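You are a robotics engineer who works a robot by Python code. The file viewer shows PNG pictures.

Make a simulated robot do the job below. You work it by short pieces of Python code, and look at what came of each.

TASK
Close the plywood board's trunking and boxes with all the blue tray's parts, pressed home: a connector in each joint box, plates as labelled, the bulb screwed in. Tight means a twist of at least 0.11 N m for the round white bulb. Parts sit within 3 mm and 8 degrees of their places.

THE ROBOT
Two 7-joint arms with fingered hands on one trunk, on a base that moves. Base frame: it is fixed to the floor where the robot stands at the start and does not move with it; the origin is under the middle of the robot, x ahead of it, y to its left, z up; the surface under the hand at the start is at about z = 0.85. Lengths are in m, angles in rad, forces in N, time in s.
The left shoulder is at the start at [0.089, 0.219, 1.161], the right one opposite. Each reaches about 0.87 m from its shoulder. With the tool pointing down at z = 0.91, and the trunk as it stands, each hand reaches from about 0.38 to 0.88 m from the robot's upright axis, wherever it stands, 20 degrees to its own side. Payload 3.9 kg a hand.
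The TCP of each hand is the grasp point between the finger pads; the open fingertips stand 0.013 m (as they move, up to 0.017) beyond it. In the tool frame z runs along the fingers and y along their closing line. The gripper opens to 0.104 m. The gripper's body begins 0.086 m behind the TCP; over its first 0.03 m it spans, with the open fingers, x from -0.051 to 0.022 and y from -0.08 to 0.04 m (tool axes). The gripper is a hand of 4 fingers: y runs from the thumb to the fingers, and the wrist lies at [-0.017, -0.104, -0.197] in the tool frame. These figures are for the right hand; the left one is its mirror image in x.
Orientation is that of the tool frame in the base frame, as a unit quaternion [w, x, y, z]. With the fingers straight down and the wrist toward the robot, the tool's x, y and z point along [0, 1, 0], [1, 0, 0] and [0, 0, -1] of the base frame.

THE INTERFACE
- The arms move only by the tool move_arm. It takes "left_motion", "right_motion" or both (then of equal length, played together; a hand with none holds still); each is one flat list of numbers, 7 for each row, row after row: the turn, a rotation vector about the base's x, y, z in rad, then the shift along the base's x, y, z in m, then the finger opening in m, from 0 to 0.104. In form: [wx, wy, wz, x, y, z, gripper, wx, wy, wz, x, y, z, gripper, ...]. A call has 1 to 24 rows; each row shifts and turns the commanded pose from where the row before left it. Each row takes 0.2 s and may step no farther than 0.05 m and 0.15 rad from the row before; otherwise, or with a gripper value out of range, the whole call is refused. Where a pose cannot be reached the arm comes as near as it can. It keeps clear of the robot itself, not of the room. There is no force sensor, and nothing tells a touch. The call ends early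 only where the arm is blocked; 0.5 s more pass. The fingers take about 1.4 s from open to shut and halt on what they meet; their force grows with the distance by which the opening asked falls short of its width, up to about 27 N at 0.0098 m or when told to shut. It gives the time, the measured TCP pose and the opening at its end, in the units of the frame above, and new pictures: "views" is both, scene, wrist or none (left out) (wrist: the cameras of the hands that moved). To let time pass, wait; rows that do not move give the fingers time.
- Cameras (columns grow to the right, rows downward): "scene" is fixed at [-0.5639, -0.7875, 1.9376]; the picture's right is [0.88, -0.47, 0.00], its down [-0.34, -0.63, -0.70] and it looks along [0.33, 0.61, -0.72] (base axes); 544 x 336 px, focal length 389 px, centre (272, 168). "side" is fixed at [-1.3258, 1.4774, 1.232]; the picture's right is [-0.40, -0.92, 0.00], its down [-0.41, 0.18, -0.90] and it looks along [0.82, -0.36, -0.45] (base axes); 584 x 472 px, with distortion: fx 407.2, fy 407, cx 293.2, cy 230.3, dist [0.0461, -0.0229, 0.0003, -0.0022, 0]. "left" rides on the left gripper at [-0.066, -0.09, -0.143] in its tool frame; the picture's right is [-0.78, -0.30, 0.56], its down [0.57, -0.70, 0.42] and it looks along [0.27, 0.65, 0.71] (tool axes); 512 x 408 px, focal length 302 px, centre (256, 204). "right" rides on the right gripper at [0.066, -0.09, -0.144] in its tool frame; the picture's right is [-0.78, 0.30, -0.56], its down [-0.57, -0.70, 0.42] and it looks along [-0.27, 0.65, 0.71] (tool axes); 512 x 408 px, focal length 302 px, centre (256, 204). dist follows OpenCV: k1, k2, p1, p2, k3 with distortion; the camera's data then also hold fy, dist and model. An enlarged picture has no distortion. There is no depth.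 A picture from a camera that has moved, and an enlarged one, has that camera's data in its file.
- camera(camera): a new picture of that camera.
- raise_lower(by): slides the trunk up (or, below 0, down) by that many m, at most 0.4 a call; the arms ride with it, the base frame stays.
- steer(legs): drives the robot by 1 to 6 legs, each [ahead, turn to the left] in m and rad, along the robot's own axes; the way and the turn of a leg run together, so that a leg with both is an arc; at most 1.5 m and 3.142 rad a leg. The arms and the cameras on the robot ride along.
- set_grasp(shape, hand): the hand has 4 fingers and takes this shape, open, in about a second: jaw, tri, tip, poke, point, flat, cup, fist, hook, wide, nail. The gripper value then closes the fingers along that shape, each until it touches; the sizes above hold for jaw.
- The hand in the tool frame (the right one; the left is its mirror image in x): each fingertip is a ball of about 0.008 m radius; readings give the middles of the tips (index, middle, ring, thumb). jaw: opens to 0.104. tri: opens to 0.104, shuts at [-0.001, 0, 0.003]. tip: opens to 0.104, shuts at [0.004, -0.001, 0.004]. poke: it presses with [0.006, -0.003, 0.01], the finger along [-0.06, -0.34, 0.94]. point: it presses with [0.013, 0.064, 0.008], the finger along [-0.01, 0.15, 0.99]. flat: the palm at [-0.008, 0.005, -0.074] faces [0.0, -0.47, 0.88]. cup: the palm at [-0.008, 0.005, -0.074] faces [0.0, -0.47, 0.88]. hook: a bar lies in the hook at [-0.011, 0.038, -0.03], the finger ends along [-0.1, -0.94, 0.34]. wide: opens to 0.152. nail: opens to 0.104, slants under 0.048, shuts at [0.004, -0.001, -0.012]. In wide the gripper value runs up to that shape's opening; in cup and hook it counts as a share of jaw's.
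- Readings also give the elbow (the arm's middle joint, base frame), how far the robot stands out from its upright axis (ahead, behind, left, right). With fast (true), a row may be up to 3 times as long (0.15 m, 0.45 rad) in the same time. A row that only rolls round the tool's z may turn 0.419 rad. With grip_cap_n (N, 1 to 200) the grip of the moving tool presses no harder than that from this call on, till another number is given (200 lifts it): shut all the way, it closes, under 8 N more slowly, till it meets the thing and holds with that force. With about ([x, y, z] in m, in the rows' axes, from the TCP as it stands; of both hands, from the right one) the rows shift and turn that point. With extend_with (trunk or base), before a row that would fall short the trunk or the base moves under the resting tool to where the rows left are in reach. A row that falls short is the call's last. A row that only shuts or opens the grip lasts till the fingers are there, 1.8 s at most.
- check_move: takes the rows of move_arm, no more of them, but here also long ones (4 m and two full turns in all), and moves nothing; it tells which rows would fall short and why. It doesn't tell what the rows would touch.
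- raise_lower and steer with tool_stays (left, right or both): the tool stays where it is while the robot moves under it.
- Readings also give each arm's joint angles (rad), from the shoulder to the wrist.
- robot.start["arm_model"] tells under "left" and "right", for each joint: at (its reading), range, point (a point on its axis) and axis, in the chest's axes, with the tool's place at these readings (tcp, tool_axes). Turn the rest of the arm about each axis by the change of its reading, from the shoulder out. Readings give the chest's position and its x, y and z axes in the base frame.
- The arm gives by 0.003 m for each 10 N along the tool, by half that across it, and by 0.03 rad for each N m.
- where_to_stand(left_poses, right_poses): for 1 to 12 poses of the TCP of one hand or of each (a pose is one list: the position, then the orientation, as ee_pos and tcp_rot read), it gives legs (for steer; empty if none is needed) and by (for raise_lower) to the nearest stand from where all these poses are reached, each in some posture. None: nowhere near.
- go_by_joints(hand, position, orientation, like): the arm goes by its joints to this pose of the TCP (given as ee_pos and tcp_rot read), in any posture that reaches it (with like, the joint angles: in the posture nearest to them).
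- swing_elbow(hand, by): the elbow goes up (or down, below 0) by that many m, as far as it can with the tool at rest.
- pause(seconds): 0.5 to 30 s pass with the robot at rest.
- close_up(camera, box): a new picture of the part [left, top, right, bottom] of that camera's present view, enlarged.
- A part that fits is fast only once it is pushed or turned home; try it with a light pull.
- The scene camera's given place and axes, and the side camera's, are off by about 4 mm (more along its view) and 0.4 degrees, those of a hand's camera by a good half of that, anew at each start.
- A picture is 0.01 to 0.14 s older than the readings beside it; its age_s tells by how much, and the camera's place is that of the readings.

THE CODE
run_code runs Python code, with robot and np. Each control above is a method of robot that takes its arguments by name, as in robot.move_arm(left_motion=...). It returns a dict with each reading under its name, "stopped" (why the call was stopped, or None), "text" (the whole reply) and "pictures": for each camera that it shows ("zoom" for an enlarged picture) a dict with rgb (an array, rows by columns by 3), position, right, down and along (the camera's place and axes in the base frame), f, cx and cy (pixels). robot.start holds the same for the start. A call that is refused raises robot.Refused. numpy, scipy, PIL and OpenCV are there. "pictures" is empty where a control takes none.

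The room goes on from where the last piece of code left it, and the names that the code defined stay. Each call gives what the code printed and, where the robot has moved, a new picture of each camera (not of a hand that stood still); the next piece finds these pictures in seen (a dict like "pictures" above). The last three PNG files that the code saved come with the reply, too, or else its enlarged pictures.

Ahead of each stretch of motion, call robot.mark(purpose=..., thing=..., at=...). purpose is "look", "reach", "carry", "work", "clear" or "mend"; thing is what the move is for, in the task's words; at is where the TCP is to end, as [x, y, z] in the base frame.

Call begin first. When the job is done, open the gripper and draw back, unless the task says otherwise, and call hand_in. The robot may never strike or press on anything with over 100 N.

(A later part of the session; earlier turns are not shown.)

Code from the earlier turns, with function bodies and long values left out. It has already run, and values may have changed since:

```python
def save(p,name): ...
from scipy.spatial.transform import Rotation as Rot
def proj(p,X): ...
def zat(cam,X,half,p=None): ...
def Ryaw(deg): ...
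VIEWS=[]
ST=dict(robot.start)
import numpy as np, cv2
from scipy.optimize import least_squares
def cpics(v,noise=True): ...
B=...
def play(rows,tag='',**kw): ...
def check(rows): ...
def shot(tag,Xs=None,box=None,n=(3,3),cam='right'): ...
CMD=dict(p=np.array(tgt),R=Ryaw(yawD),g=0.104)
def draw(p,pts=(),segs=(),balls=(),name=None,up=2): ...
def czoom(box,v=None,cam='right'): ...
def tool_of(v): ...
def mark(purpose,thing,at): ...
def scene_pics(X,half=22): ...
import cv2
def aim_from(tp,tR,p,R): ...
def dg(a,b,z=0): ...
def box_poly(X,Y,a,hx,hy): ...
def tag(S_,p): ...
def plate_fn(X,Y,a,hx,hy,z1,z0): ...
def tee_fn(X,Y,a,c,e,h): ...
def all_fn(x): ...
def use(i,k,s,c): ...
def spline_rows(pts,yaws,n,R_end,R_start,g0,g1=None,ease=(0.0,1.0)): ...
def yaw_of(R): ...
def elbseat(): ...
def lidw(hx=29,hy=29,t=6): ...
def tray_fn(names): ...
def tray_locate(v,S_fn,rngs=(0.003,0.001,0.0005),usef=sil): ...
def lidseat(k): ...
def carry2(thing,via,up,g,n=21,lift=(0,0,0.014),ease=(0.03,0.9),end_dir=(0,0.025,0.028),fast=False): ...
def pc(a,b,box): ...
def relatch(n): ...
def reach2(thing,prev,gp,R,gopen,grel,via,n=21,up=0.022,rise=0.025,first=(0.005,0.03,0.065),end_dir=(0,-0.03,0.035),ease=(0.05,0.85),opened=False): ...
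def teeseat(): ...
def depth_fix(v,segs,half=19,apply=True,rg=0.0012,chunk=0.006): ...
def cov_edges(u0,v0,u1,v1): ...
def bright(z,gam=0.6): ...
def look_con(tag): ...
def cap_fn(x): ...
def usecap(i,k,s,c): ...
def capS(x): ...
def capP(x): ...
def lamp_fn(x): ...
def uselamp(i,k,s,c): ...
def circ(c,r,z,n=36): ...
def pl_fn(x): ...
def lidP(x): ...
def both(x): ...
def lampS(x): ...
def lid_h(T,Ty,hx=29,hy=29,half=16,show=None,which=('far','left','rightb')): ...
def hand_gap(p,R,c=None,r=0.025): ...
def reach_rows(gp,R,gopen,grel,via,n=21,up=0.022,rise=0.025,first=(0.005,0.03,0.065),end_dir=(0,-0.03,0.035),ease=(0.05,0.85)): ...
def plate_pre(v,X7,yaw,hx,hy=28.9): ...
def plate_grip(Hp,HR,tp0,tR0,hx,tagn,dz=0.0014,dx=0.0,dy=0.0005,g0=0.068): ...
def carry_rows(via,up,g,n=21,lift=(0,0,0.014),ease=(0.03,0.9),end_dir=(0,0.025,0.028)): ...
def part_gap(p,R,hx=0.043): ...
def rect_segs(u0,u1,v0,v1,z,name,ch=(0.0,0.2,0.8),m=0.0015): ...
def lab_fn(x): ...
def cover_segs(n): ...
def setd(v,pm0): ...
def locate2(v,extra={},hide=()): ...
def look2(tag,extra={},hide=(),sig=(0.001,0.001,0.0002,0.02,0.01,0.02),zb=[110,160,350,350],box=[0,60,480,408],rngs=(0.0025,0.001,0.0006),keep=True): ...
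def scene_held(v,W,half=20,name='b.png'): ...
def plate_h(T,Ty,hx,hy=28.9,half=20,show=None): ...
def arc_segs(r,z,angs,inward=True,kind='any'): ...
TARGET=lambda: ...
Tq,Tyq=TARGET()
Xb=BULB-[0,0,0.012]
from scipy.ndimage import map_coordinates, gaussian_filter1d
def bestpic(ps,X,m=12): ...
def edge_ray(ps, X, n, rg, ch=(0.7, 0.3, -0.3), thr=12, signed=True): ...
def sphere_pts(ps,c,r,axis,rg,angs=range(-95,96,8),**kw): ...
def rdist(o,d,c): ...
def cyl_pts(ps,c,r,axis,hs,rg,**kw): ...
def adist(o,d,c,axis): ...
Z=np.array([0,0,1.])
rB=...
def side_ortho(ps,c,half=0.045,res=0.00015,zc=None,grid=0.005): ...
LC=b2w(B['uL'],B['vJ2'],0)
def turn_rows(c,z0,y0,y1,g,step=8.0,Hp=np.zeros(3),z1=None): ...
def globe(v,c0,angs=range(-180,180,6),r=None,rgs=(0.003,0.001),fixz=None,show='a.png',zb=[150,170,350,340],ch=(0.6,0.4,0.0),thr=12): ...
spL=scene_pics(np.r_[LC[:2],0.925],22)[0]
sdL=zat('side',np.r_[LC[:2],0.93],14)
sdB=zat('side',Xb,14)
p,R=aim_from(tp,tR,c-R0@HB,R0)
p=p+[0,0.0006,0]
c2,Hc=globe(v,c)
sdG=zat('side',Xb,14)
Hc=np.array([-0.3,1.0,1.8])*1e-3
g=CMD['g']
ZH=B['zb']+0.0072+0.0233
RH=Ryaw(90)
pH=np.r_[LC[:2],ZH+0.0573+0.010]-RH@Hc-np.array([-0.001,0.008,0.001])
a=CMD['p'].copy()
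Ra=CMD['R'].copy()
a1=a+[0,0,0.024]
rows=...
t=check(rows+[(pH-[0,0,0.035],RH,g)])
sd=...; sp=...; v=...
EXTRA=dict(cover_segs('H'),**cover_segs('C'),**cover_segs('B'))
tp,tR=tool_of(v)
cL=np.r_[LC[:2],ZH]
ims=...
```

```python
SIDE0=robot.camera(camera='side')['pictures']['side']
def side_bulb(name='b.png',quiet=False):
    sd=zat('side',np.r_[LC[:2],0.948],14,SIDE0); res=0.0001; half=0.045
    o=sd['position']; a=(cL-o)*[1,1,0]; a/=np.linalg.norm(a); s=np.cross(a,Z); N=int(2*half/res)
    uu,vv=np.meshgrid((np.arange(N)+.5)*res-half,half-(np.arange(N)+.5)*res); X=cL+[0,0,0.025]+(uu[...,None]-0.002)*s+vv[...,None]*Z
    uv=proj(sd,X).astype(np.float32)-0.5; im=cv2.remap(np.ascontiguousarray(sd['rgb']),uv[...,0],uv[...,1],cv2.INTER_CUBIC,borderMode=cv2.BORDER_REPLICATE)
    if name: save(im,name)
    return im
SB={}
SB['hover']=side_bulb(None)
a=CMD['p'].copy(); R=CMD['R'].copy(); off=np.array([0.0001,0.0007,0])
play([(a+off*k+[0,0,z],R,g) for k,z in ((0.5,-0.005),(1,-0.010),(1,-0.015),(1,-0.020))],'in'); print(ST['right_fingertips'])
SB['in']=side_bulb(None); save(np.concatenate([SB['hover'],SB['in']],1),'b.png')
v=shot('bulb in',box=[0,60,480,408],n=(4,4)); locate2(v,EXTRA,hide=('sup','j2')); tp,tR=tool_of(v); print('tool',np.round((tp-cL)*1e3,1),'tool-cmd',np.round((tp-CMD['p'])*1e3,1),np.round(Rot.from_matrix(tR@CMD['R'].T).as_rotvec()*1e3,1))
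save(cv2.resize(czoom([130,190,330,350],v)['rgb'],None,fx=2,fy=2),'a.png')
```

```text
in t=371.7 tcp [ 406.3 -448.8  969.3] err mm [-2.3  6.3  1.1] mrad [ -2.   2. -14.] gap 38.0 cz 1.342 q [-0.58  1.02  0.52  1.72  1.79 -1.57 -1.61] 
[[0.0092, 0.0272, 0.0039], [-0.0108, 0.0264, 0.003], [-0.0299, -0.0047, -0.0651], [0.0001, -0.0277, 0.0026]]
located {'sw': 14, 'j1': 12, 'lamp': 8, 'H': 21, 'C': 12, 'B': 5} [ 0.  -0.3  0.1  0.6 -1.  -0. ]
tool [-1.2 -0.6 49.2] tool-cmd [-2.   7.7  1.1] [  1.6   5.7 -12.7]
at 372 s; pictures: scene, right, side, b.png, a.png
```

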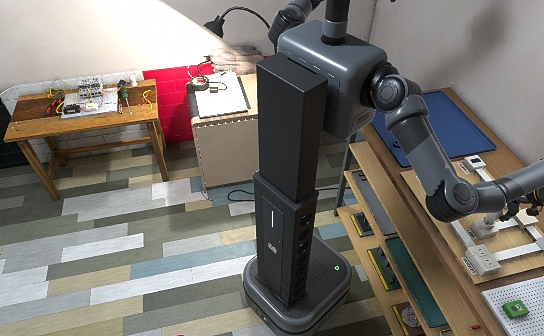

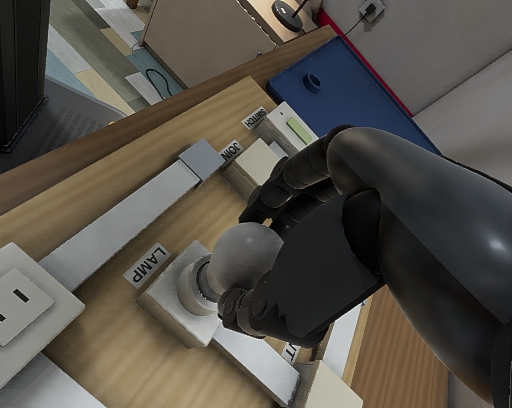

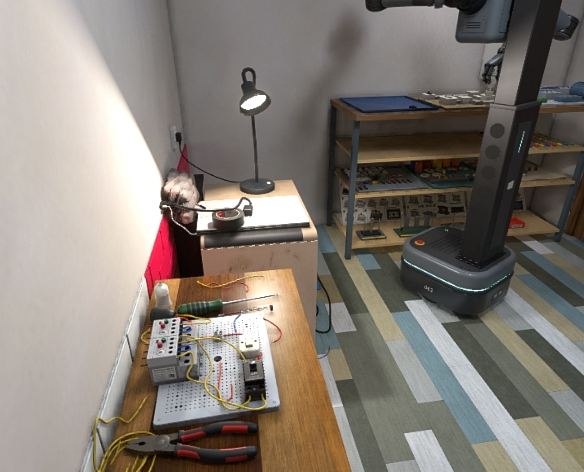

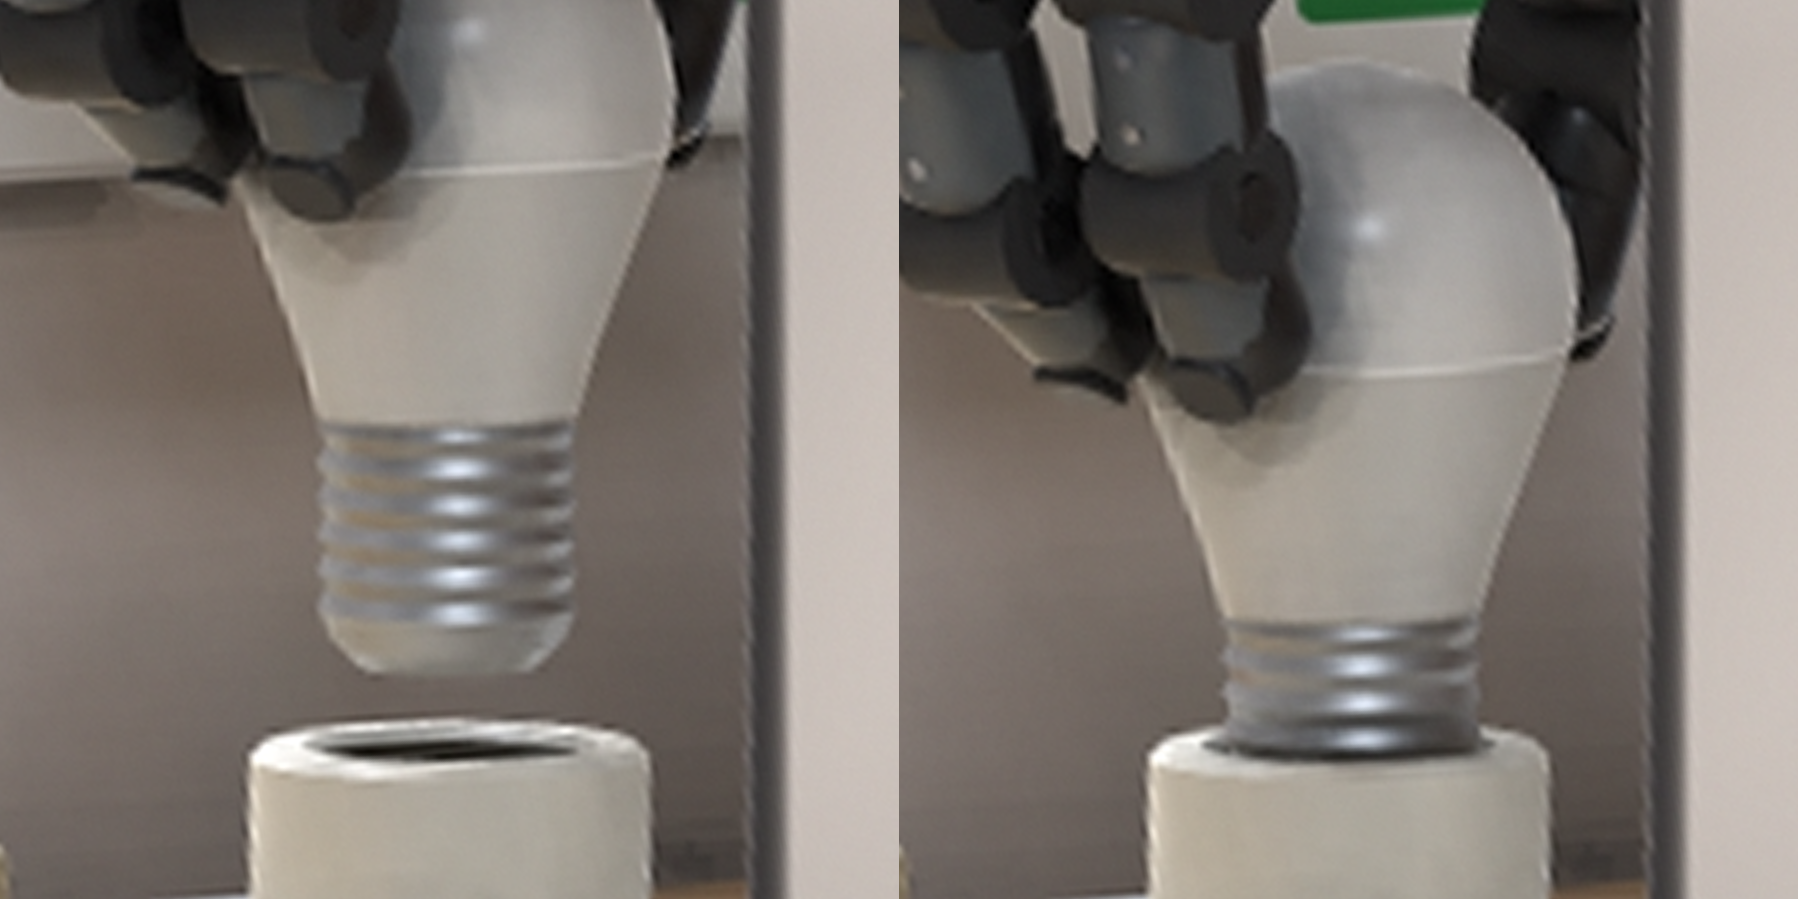

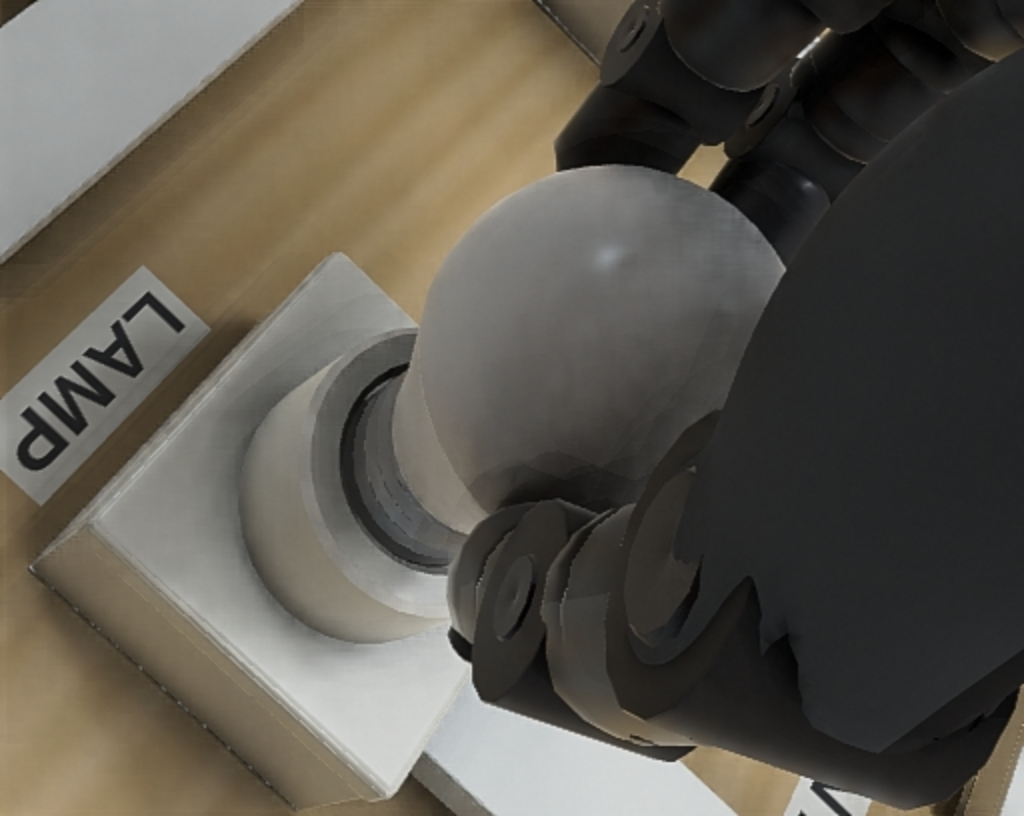

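```python
def seam(im,cols=(440,560)):
    gcol=im[:,cols[0]:cols[1]].astype(np.float32).mean(axis=(1,2)); d=gaussian_filter1d(gcol,2.5)-gaussian_filter1d(gcol,12)
    rb=(im[:,400:440,0].astype(np.float32)+im[:,400:440,1]).mean(1)/2; e=-gaussian_filter1d(rb,3,order=1)
    k=np.argmax(d[330:520])+330; ks=k+0.5*(d[k-1]-d[k+1])/(d[k-1]-2*d[k]+d[k+1])
    lo=min(int(ks)+235,860); j=np.argmax(e[lo:lo+30])+lo
    return round(float(75.7-ks*0.1),2),round(float(75.7-j*0.1),1)
print(seam(SB['in']))
a=CMD['p'].copy()
play([(a+[0.0005,0,-0.0025],R,g),(a+[0.0005,0,-0.005],R,g)],'in2'); print(ST['right_fingertips'])
def bulb_look(tag,show=True):
    SB[tag]=side_bulb('b.png' if show else None); print('seam, neck over rim',seam(SB[tag]))
    v=shot('bulb '+tag,box=[0,60,480,408],n=(4,4)); locate2(v,EXTRA,hide=('sup','j2')); tp,tR=tool_of(v)
    print('tool',np.round((tp-cL)*1e3,1),'tool-cmd',np.round((tp-CMD['p'])*1e3,1),np.round(Rot.from_matrix(tR@CMD['R'].T).as_rotvec()*1e3,1))
    v['z']=czoom([130,190,330,350],v)
    if show: save(cv2.resize(v['z']['rgb'],None,fx=2,fy=2),'a.png')
    return v
v=bulb_look('in2')
```

```text
(38.64, 13.5)
in2 t=372.5 tcp [ 408.  -447.9  968.5] err mm [-1.1  7.2  5.3] mrad [ -2.   2. -14.] gap 38.4 cz 1.341 q [-0.58  1.03  0.51  1.7   1.8  -1.55 -1.61] 
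[[0.0092, 0.0272, 0.0039], [-0.0106, 0.0261, 0.0043], [-0.0299, -0.0047, -0.0651], [0.0001, -0.0277, 0.0018]]
seam, neck over rim (37.82, 12.4)
located {'sw': 14, 'j1': 13, 'lamp': 10, 'H': 20, 'C': 11, 'B': 5} [ 0.2 -0.1  0.8  0.7 -0.6  0.4]
tool [-0.3 -0.6 47.3] tool-cmd [-1.6  7.7  4.2] [  0.9   3.6 -13.1]
at 372 s; pictures: scene, side, b.png, a.png
```

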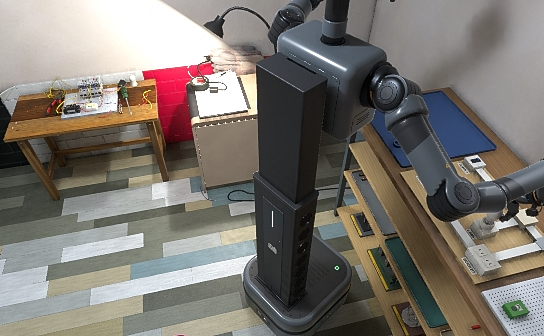

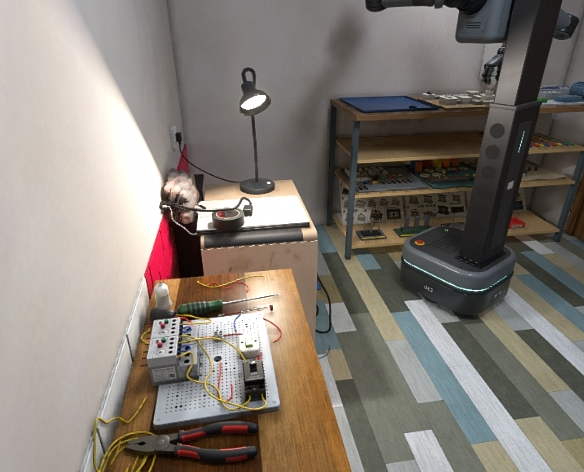

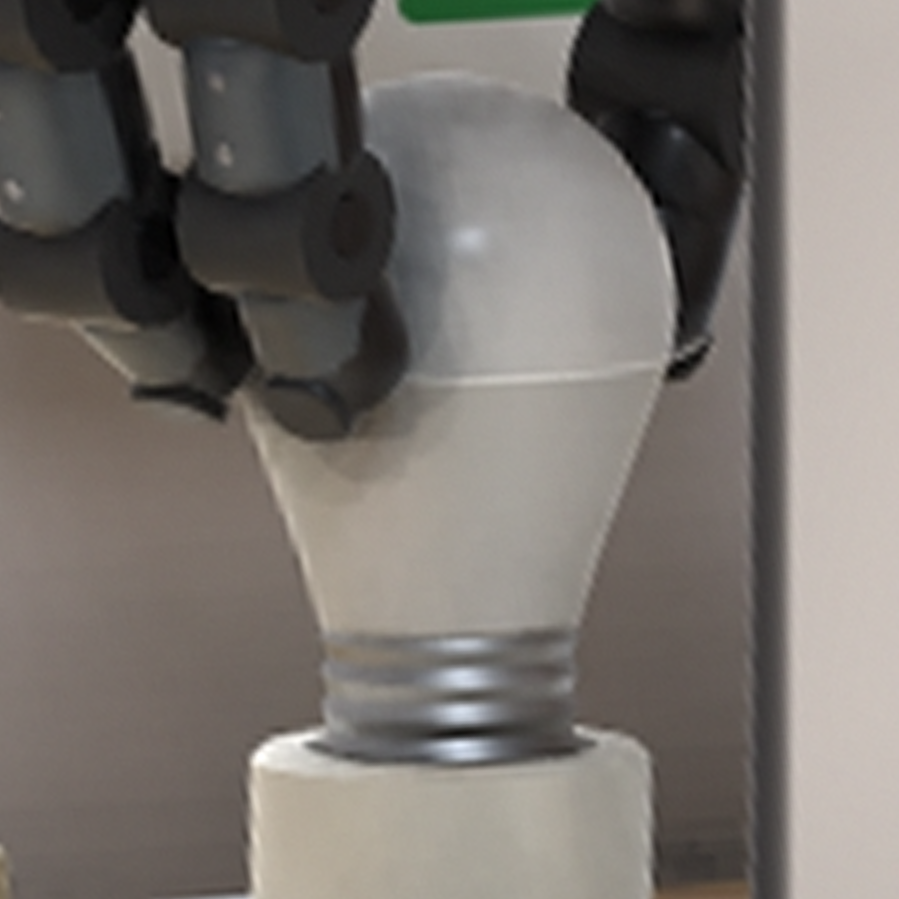

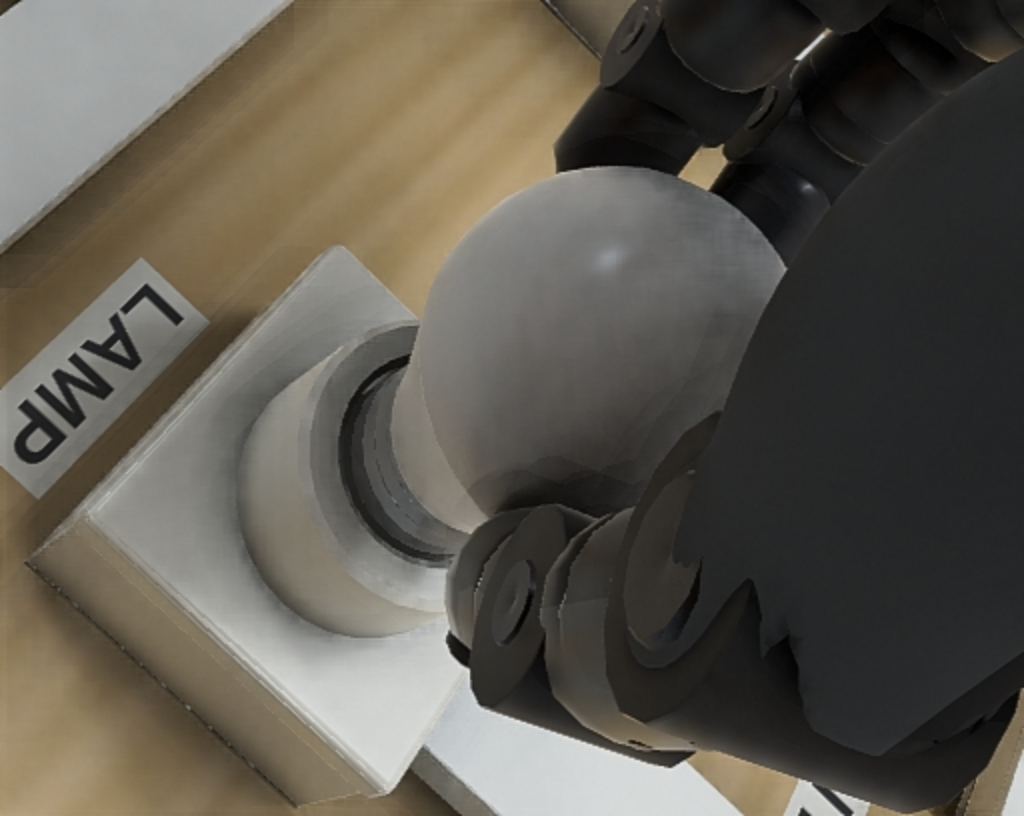

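```python
HC=np.array([-0.3,0.6,0])*1e-3
OFFY=[90,0,-90]; OFFV=np.array([[-1.6,7.7],[-0.3,7.9],[0.3,7.4]])*1e-3
def offy(y): return np.array([np.interp(-y,[-a for a in OFFY],OFFV[:,k]) for k in (0,1)]+[0])
def stroke(y0,y1,z0,z1,g,step=8.2):
    n=int(np.ceil(abs(y1-y0)/step)); out=[]
    for k in range(1,n+1):
        y=y0+(y1-y0)*k/n; R=Ryaw(y); out.append((np.r_[LC[:2],z0+(z1-z0)*k/n]-R@HC-offy(y),R,g))
    return out
z=CMD['p'][2]; print(CMD['p'],stroke(90,89,z,z,g)[0][0],yaw_of(CMD['R']))
mark('work','bulb',np.r_[LC[:2],z])
rows=stroke(90,0,z+0.0012,z+0.0005,g)
play(rows,'turn'); print(ST['right_fingertips'])
v=bulb_look('t1a')
```

```text
[ 0.40912833 -0.45511548  0.96320575] [ 0.40910346 -0.45511238  0.96320575] 89.99999999999999
turn t=375.1 tcp [ 407.7 -447.2  967.8] err mm [0.2 7.2 4.1] mrad [  6.   0. -11.] gap 37.9 cz 1.342 q [-0.86  0.56  0.52  2.22  0.83 -0.92  0.04] 
[[0.0092, 0.0272, 0.0039], [-0.0106, 0.0261, 0.0043], [-0.0299, -0.0047, -0.0651], [0.0008, -0.0262, 0.0025]]
seam, neck over rim (37.01, 11.3)
located {'lamp': 11, 'H': 18, 'C': 8, 'B': 2} [-0.3 -0.4  1.  -1.4  0.9  1.3]
tool [-1.1  0.2 46.1] tool-cmd [-0.8  7.8  2.5] [  6.5  -1.3 -10.6]
at 375 s; pictures: scene, right, side, b.png, a.png
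```

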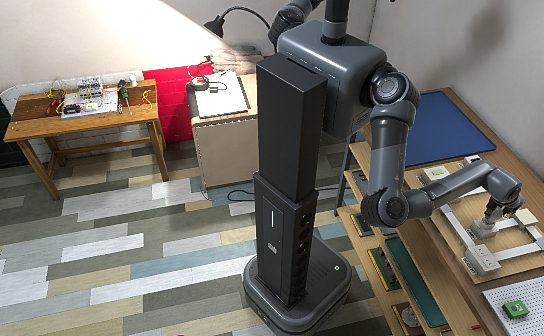

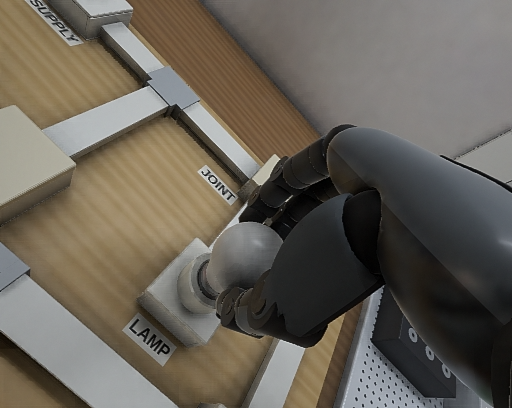

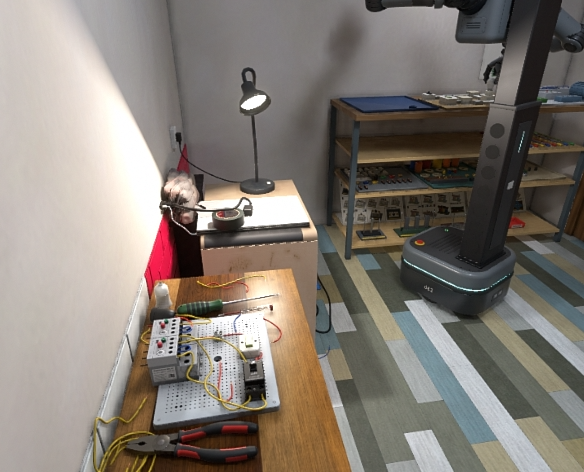

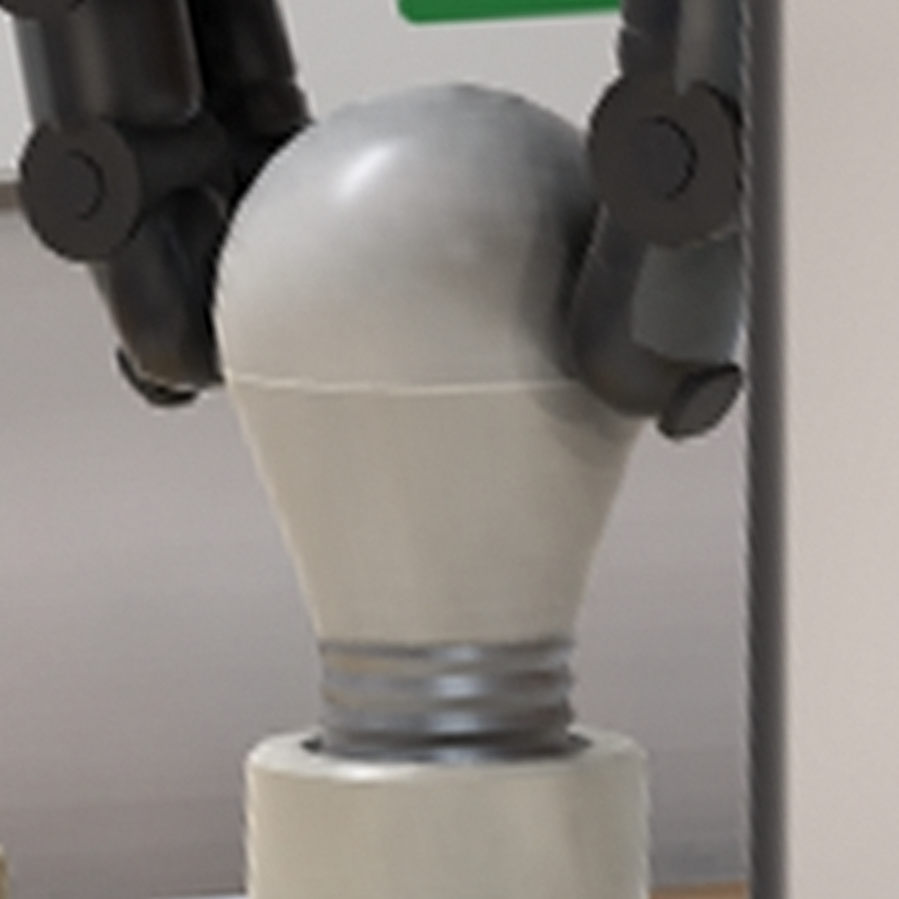

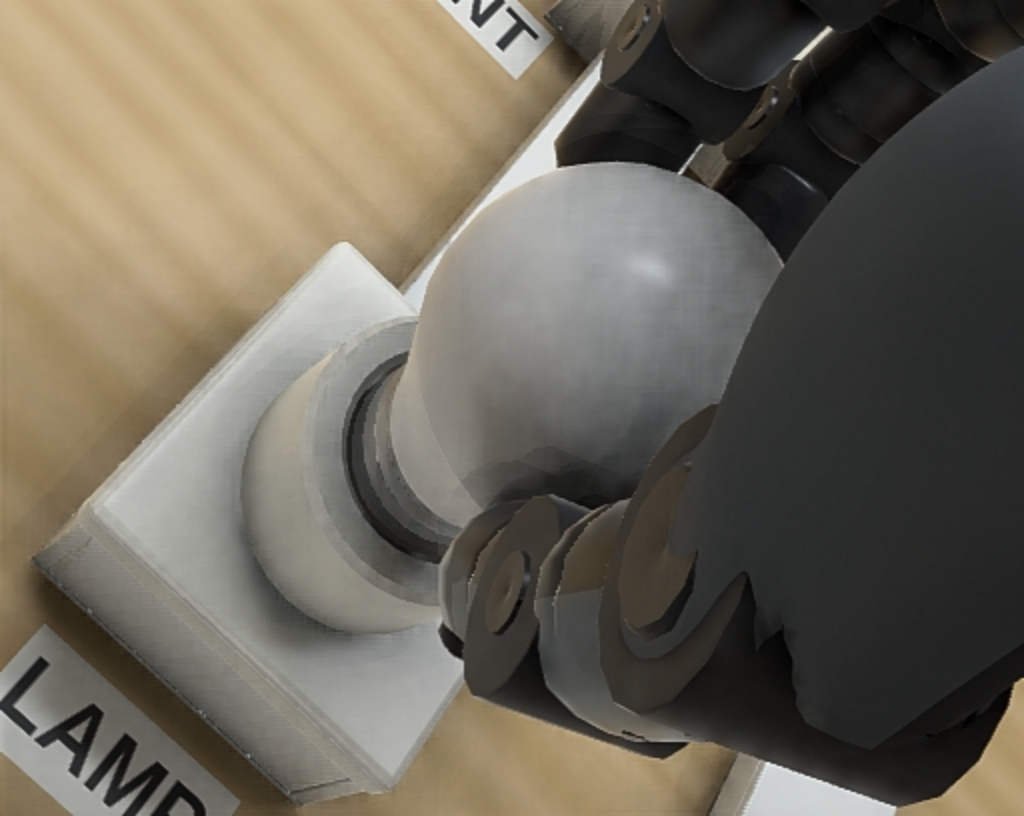

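```python
sdN=zat('side',np.r_[LC[:2],0.93],14); spN=scene_pics(np.r_[LC[:2],0.925],22)[0]
def crop2(a,b,box,k=3):
    l,t,r,b_=box; return np.concatenate([cv2.resize(q['rgb'][t:b_,l:r],None,fx=k,fy=k,interpolation=cv2.INTER_CUBIC) for q in (a,b)],1)
save(crop2(sdL,sdN,[130,260,380,460]),'a.png'); save(crop2(spL,spN,[80,110,440,336],2),'b.png')
print(pc(sdL,sdN,[280,690,720,900]),pc(sdL,sdN,[0,560,280,800]))
_=plate_h(Tq,Tyq,28.9,half=18)
```

```text
(array([0.3, 0. ]), 0.66) (array([ 0.1, -0. ]), 0.97)
{'+yt': [0.3, -0.7, 0.1], '-yb': [0.2, 0.4, 0.3, 0.5, -0.3], '+xt': [1.5, 1.5, 1.3, 1.3, -4.1, 3.8], '-xb': [1.3]}
at 375 s; pictures: a.png, b.png
```

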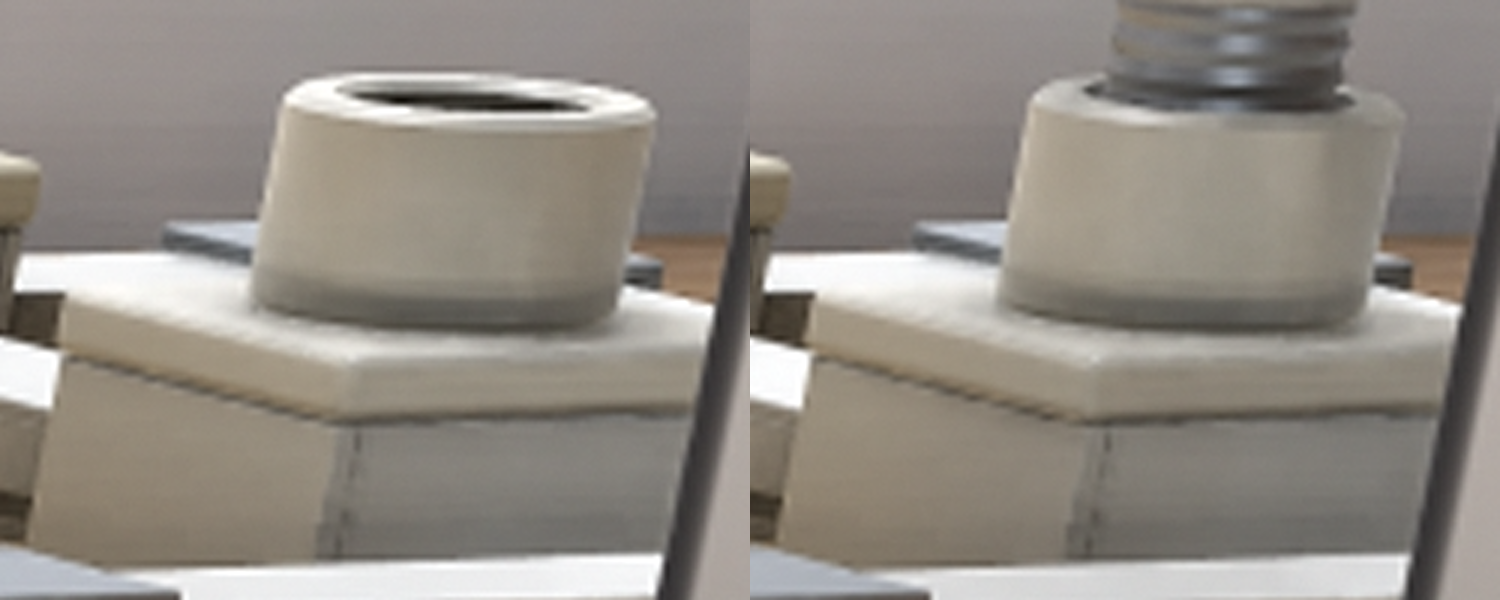

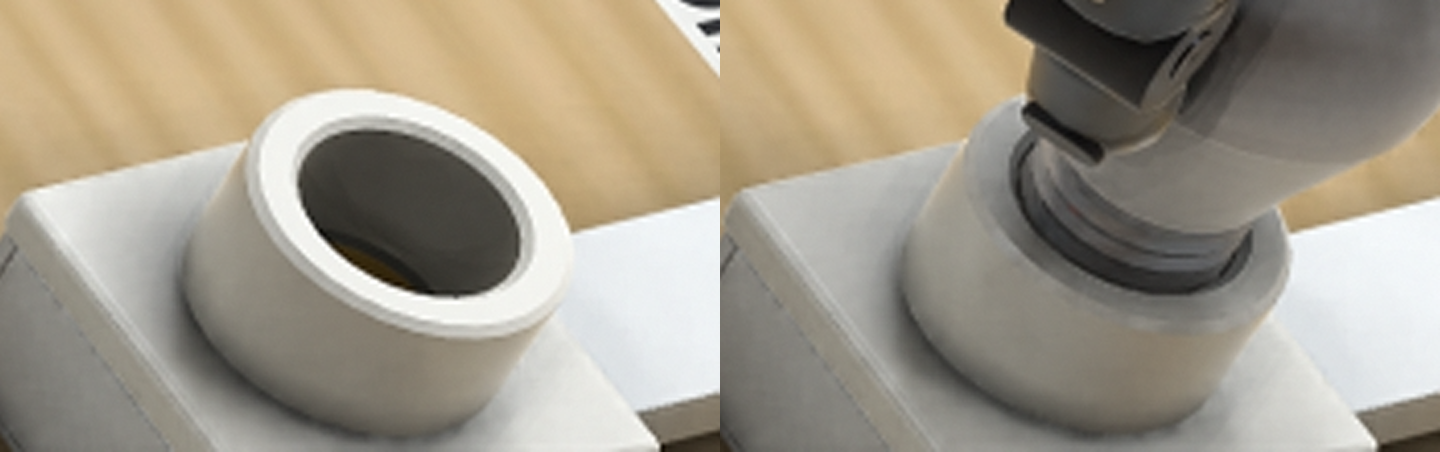

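```python
def gl(v,seamz,show=None):
    c0=np.r_[LC[:2],ZH+(seamz+8.9)*1e-3]
    return globe(v,c0,angs=range(-100,60,4),rgs=(0.002,0.0008),fixz=0.00005,show=show,ch=(0.0,0.5,0.5),thr=10,zb=[130,190,330,350])
def globe(v,c0,angs=range(-180,180,6),r=None,rgs=(0.003,0.001),fixz=None,show='a.png',zb=[150,170,350,340],ch=(0.6,0.4,0.0),thr=12):
    ps=cpics(v); c=c0.copy(); r=r or rB; tp,tR=tool_of(v)
    for rg in rgs:
        E=sphere_pts(ps,c,r,Z,rg,angs=angs,ch=ch,thr=thr,signed=False)
        def f(x): return np.r_[[(rdist(e[0],e[1],c+x)-r)/1e-4 for e in E],(c+x-c0)/0.003]
        def f2(x): return f(np.r_[x,0])
        s=least_squares(f2 if fixz else f,np.zeros(2 if fixz else 3),loss='cauchy',x_scale=1e-3); c=c+(np.r_[s.x,0] if fixz else s.x)
    res=s.fun[:len(E)]*0.1; ok=abs(res)<0.2
    print('globe-axis',np.round((c-cL)*1e3,2),'in tool',np.round(tR.T@(c-tp)*1e3,2),'n',ok.sum(),'/',len(E),'rms',round(res[ok].std(),3))
    if show: draw(czoom(zb,v),pts=[e[2] for e,k in zip(E,ok) if k],name=show)
    return c,tR.T@(c-tp)
for w,sz in ((VIEWS[-3],38.64),(VIEWS[-2],37.82)): print(w['tag']); gl(w,sz)
_=gl(v,37.0,'a.png')
```

```text
bulb in
globe-axis [-1.09  0.34 47.54] in tool [-0.1   0.93  1.67] n 26 / 26 rms 0.05
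bulb in2
globe-axis [-0.51 -0.62 46.72] in tool [ 0.17 -0.05  0.56] n 25 / 26 rms 0.051
globe-axis [-1.11  0.94 45.9 ] in tool [ 0.73 -0.02  0.25] n 26 / 26 rms 0.061
at 375 s; pictures: a.png
```

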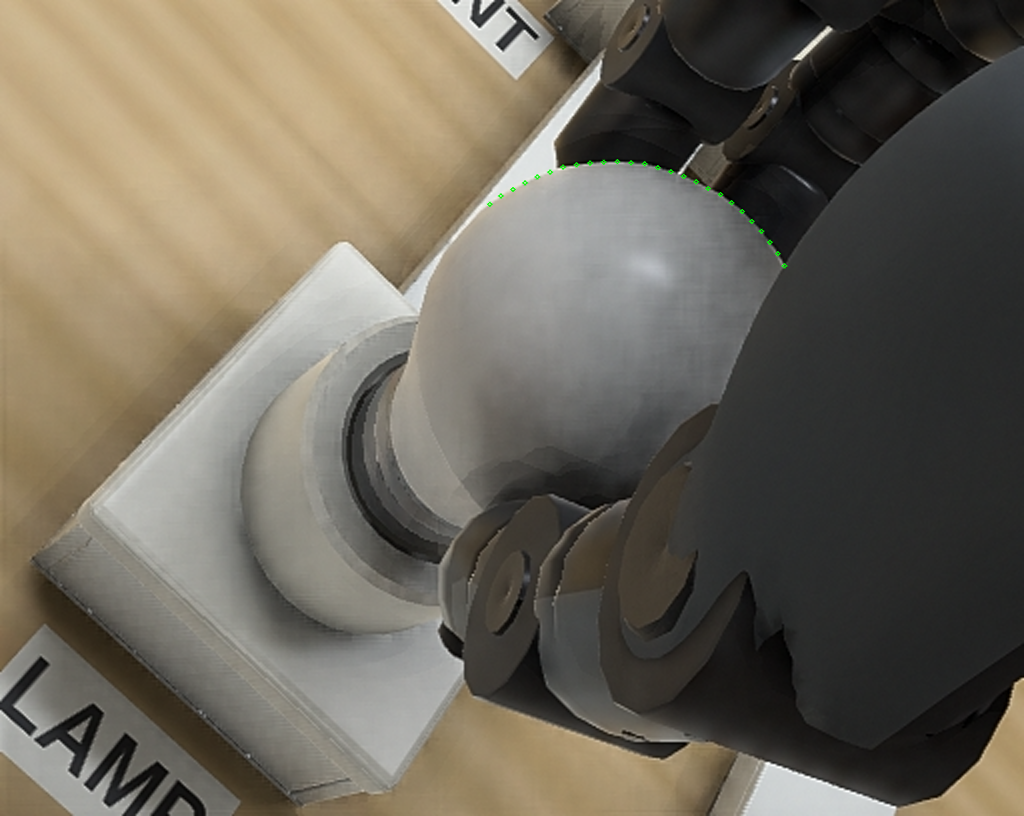

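```python
HC=np.array([0.6,0.1,0])*1e-3; OFFV=np.array([[-1.6,7.7],[-0.8,7.8],[-0.3,7.5]])*1e-3
z=CMD['p'][2]
rows=stroke(0,-95,z+0.0002,z-0.0007,g); print(check(rows)[:60])
play(rows,'turn'); print(ST['right_fingertips'])
v=bulb_look('t1b'); _=gl(v,seam(SB['t1b'])[0])
```

```text
every row is in reach
right fingertips at the last pose, as 
turn t=377.9 tcp [ 409.2 -447.2  966.7] err mm [1.7 7.  3.7] mrad [ 4. -6. -7.] gap 38.3 cz 1.343 q [-0.32  0.2   0.33  2.08 -0.36 -1.82  1.48] 
[[0.0092, 0.0272, 0.0039], [-0.0106, 0.0261, 0.0043], [-0.0299, -0.0047, -0.0651], [-0.0014, -0.0268, 0.0021]]
seam, neck over rim (36.0, 10.2)
located {'lamp': 2, 'H': 10, 'C': 20, 'B': 13} [ 1.4  0.5 -0.6 -0.8  0.9 -0.1]
tool [ 0.3  1.7 46.1] tool-cmd [0.6 9.1 3.2] [ 2.8 -7.7 -7.9]
globe-axis [ 0.11  0.73 44.9 ] in tool [-0.12  1.    1.16] n 26 / 26 rms 0.05
at 378 s; pictures: scene, right, side, b.png, a.png
```

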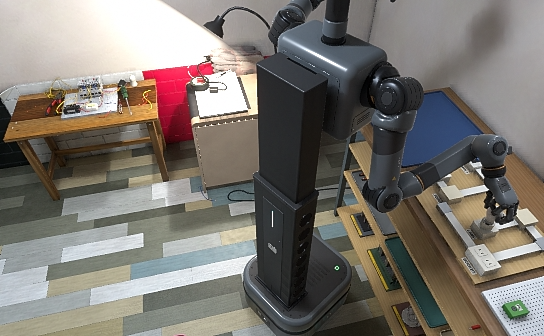

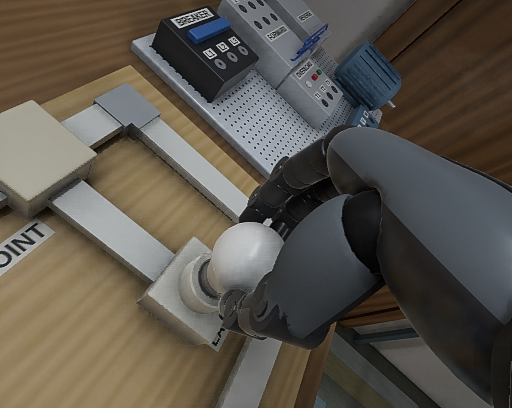

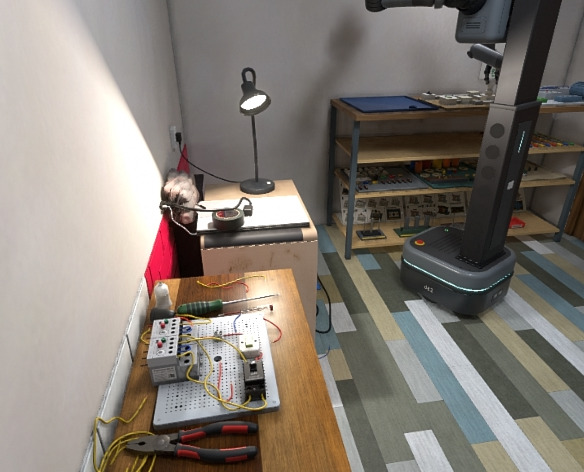

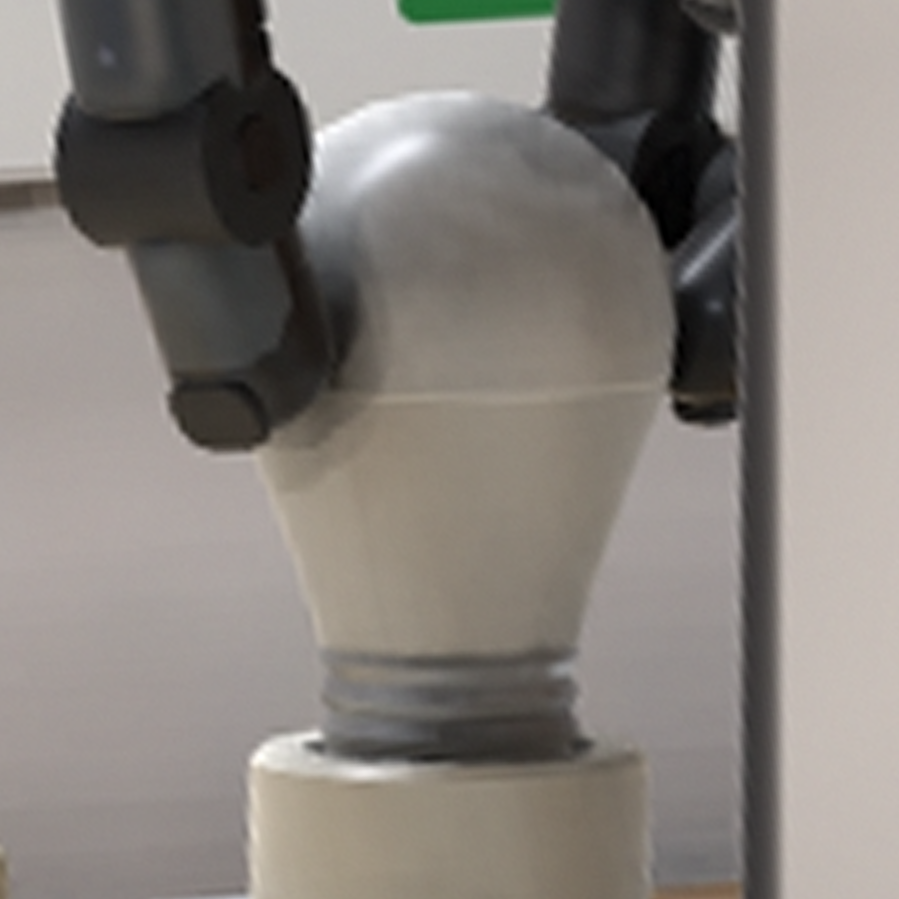

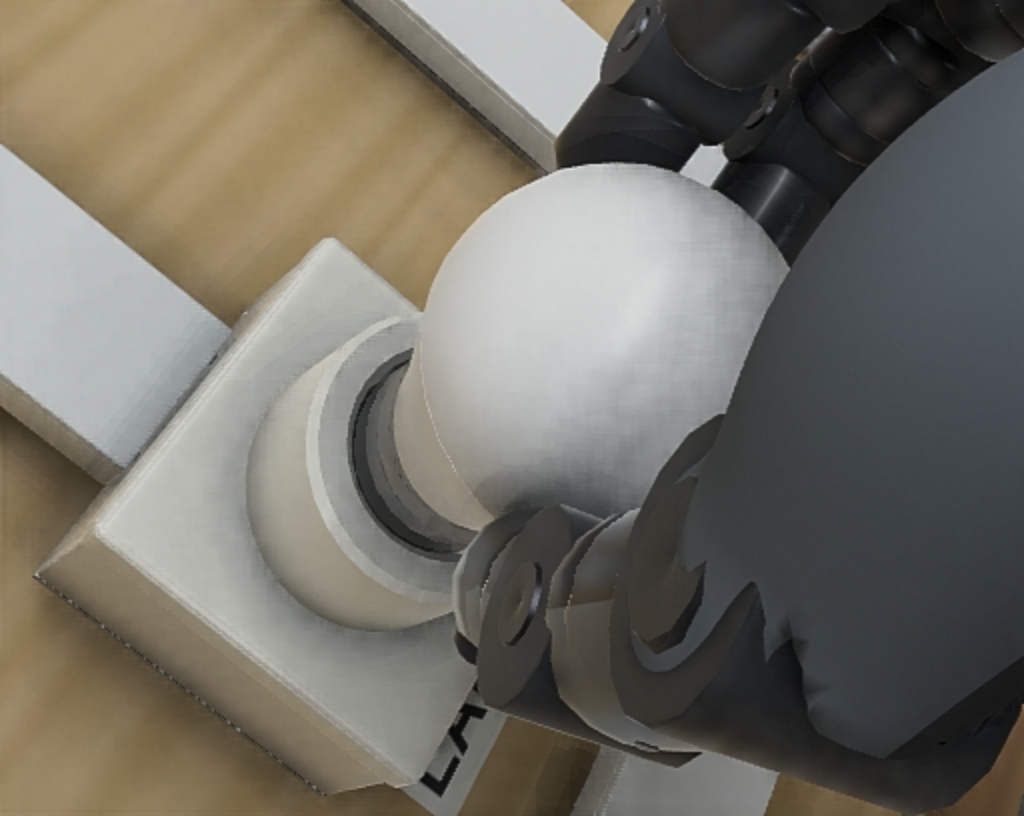

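```python
HC=np.array([0.2,0.5,0])*1e-3; OFFV=np.array([[-1.6,7.7],[-0.8,7.8],[0.3,8.4]])*1e-3
def pose_at(y,z): R=Ryaw(y); return np.r_[LC[:2],z]-R@HC-offy(y),R
def windback(seamz,y1=95,gop=0.059):
    a=CMD['p'].copy(); y0=yaw_of(CMD['R']); z=ZH+(seamz+8.9+2.3-1.2)*1e-3
    pm_,_=pose_at(0,z); pe,Re=pose_at(y1,z)
    rows=[(a,CMD['R'],gop),(pm_,Ryaw(y0+8),gop)]
    n=int(np.ceil((y1-y0-16)/16.5)); rows+=[(pm_,Ryaw(y0+8+(y1-y0-16)*k/n),gop) for k in range(1,n+1)]
    rows+=[(pe,Re,gop-0.005)]
    return rows
rows=windback(36.0); print(len(rows),check(rows)[:60])
mark('reach','bulb',rows[-1][0]); play(rows,'back'); print(ST['right_fingertips'])
v=bulb_look('b1'); _=gl(v,seam(SB['b1'])[0])
sdN=zat('side',np.r_[LC[:2],0.93],14); spN=scene_pics(np.r_[LC[:2],0.925],22)[0]; save(crop2(spL,spN,[80,110,440,336],2),'c.png'); _=plate_h(Tq,Tyq,28.9,half=18)
```

```text
14 every row is in reach
right fingertips at the last pose, as 
back t=382.1 tcp [ 409.8 -448.3  967.2] err mm [0.1 6.7 1.1] mrad [ 2.  2. -5.] gap 54.0 cz 1.343 q [-0.57  1.09  0.46  1.68  1.84 -1.56 -1.7 ] 
[[0.0098, 0.0348, 0.004], [-0.0111, 0.0347, 0.0045], [-0.0297, -0.0073, -0.0537], [-0.0005, -0.0358, 0.0028]]
seam, neck over rim (36.06, 10.6)
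located {'sw': 7, 'j1': 12, 'lamp': 11, 'H': 25, 'C': 12, 'B': 6} [-0.5 -0.7  0.5 -0.2 -0.8  0.2]
tool [ 1.6 -0.3 46. ] tool-cmd [-0.3  7.9  0. ] [ 2.9  3.5 -5.1]
globe-axis [-0.4  -0.6  44.96] in tool [ 1.99 -0.12  1.09] n 25 / 28 rms 0.072
{'+yt': [0.1, 0.1, -0.1, 2.3], '-yb': [-0.0], '+xt': [1.5, 1.3, 1.0, 0.9, 1.9], '-xb': []}
at 382 s; pictures: scene, right, side, b.png, a.png, c.png
```

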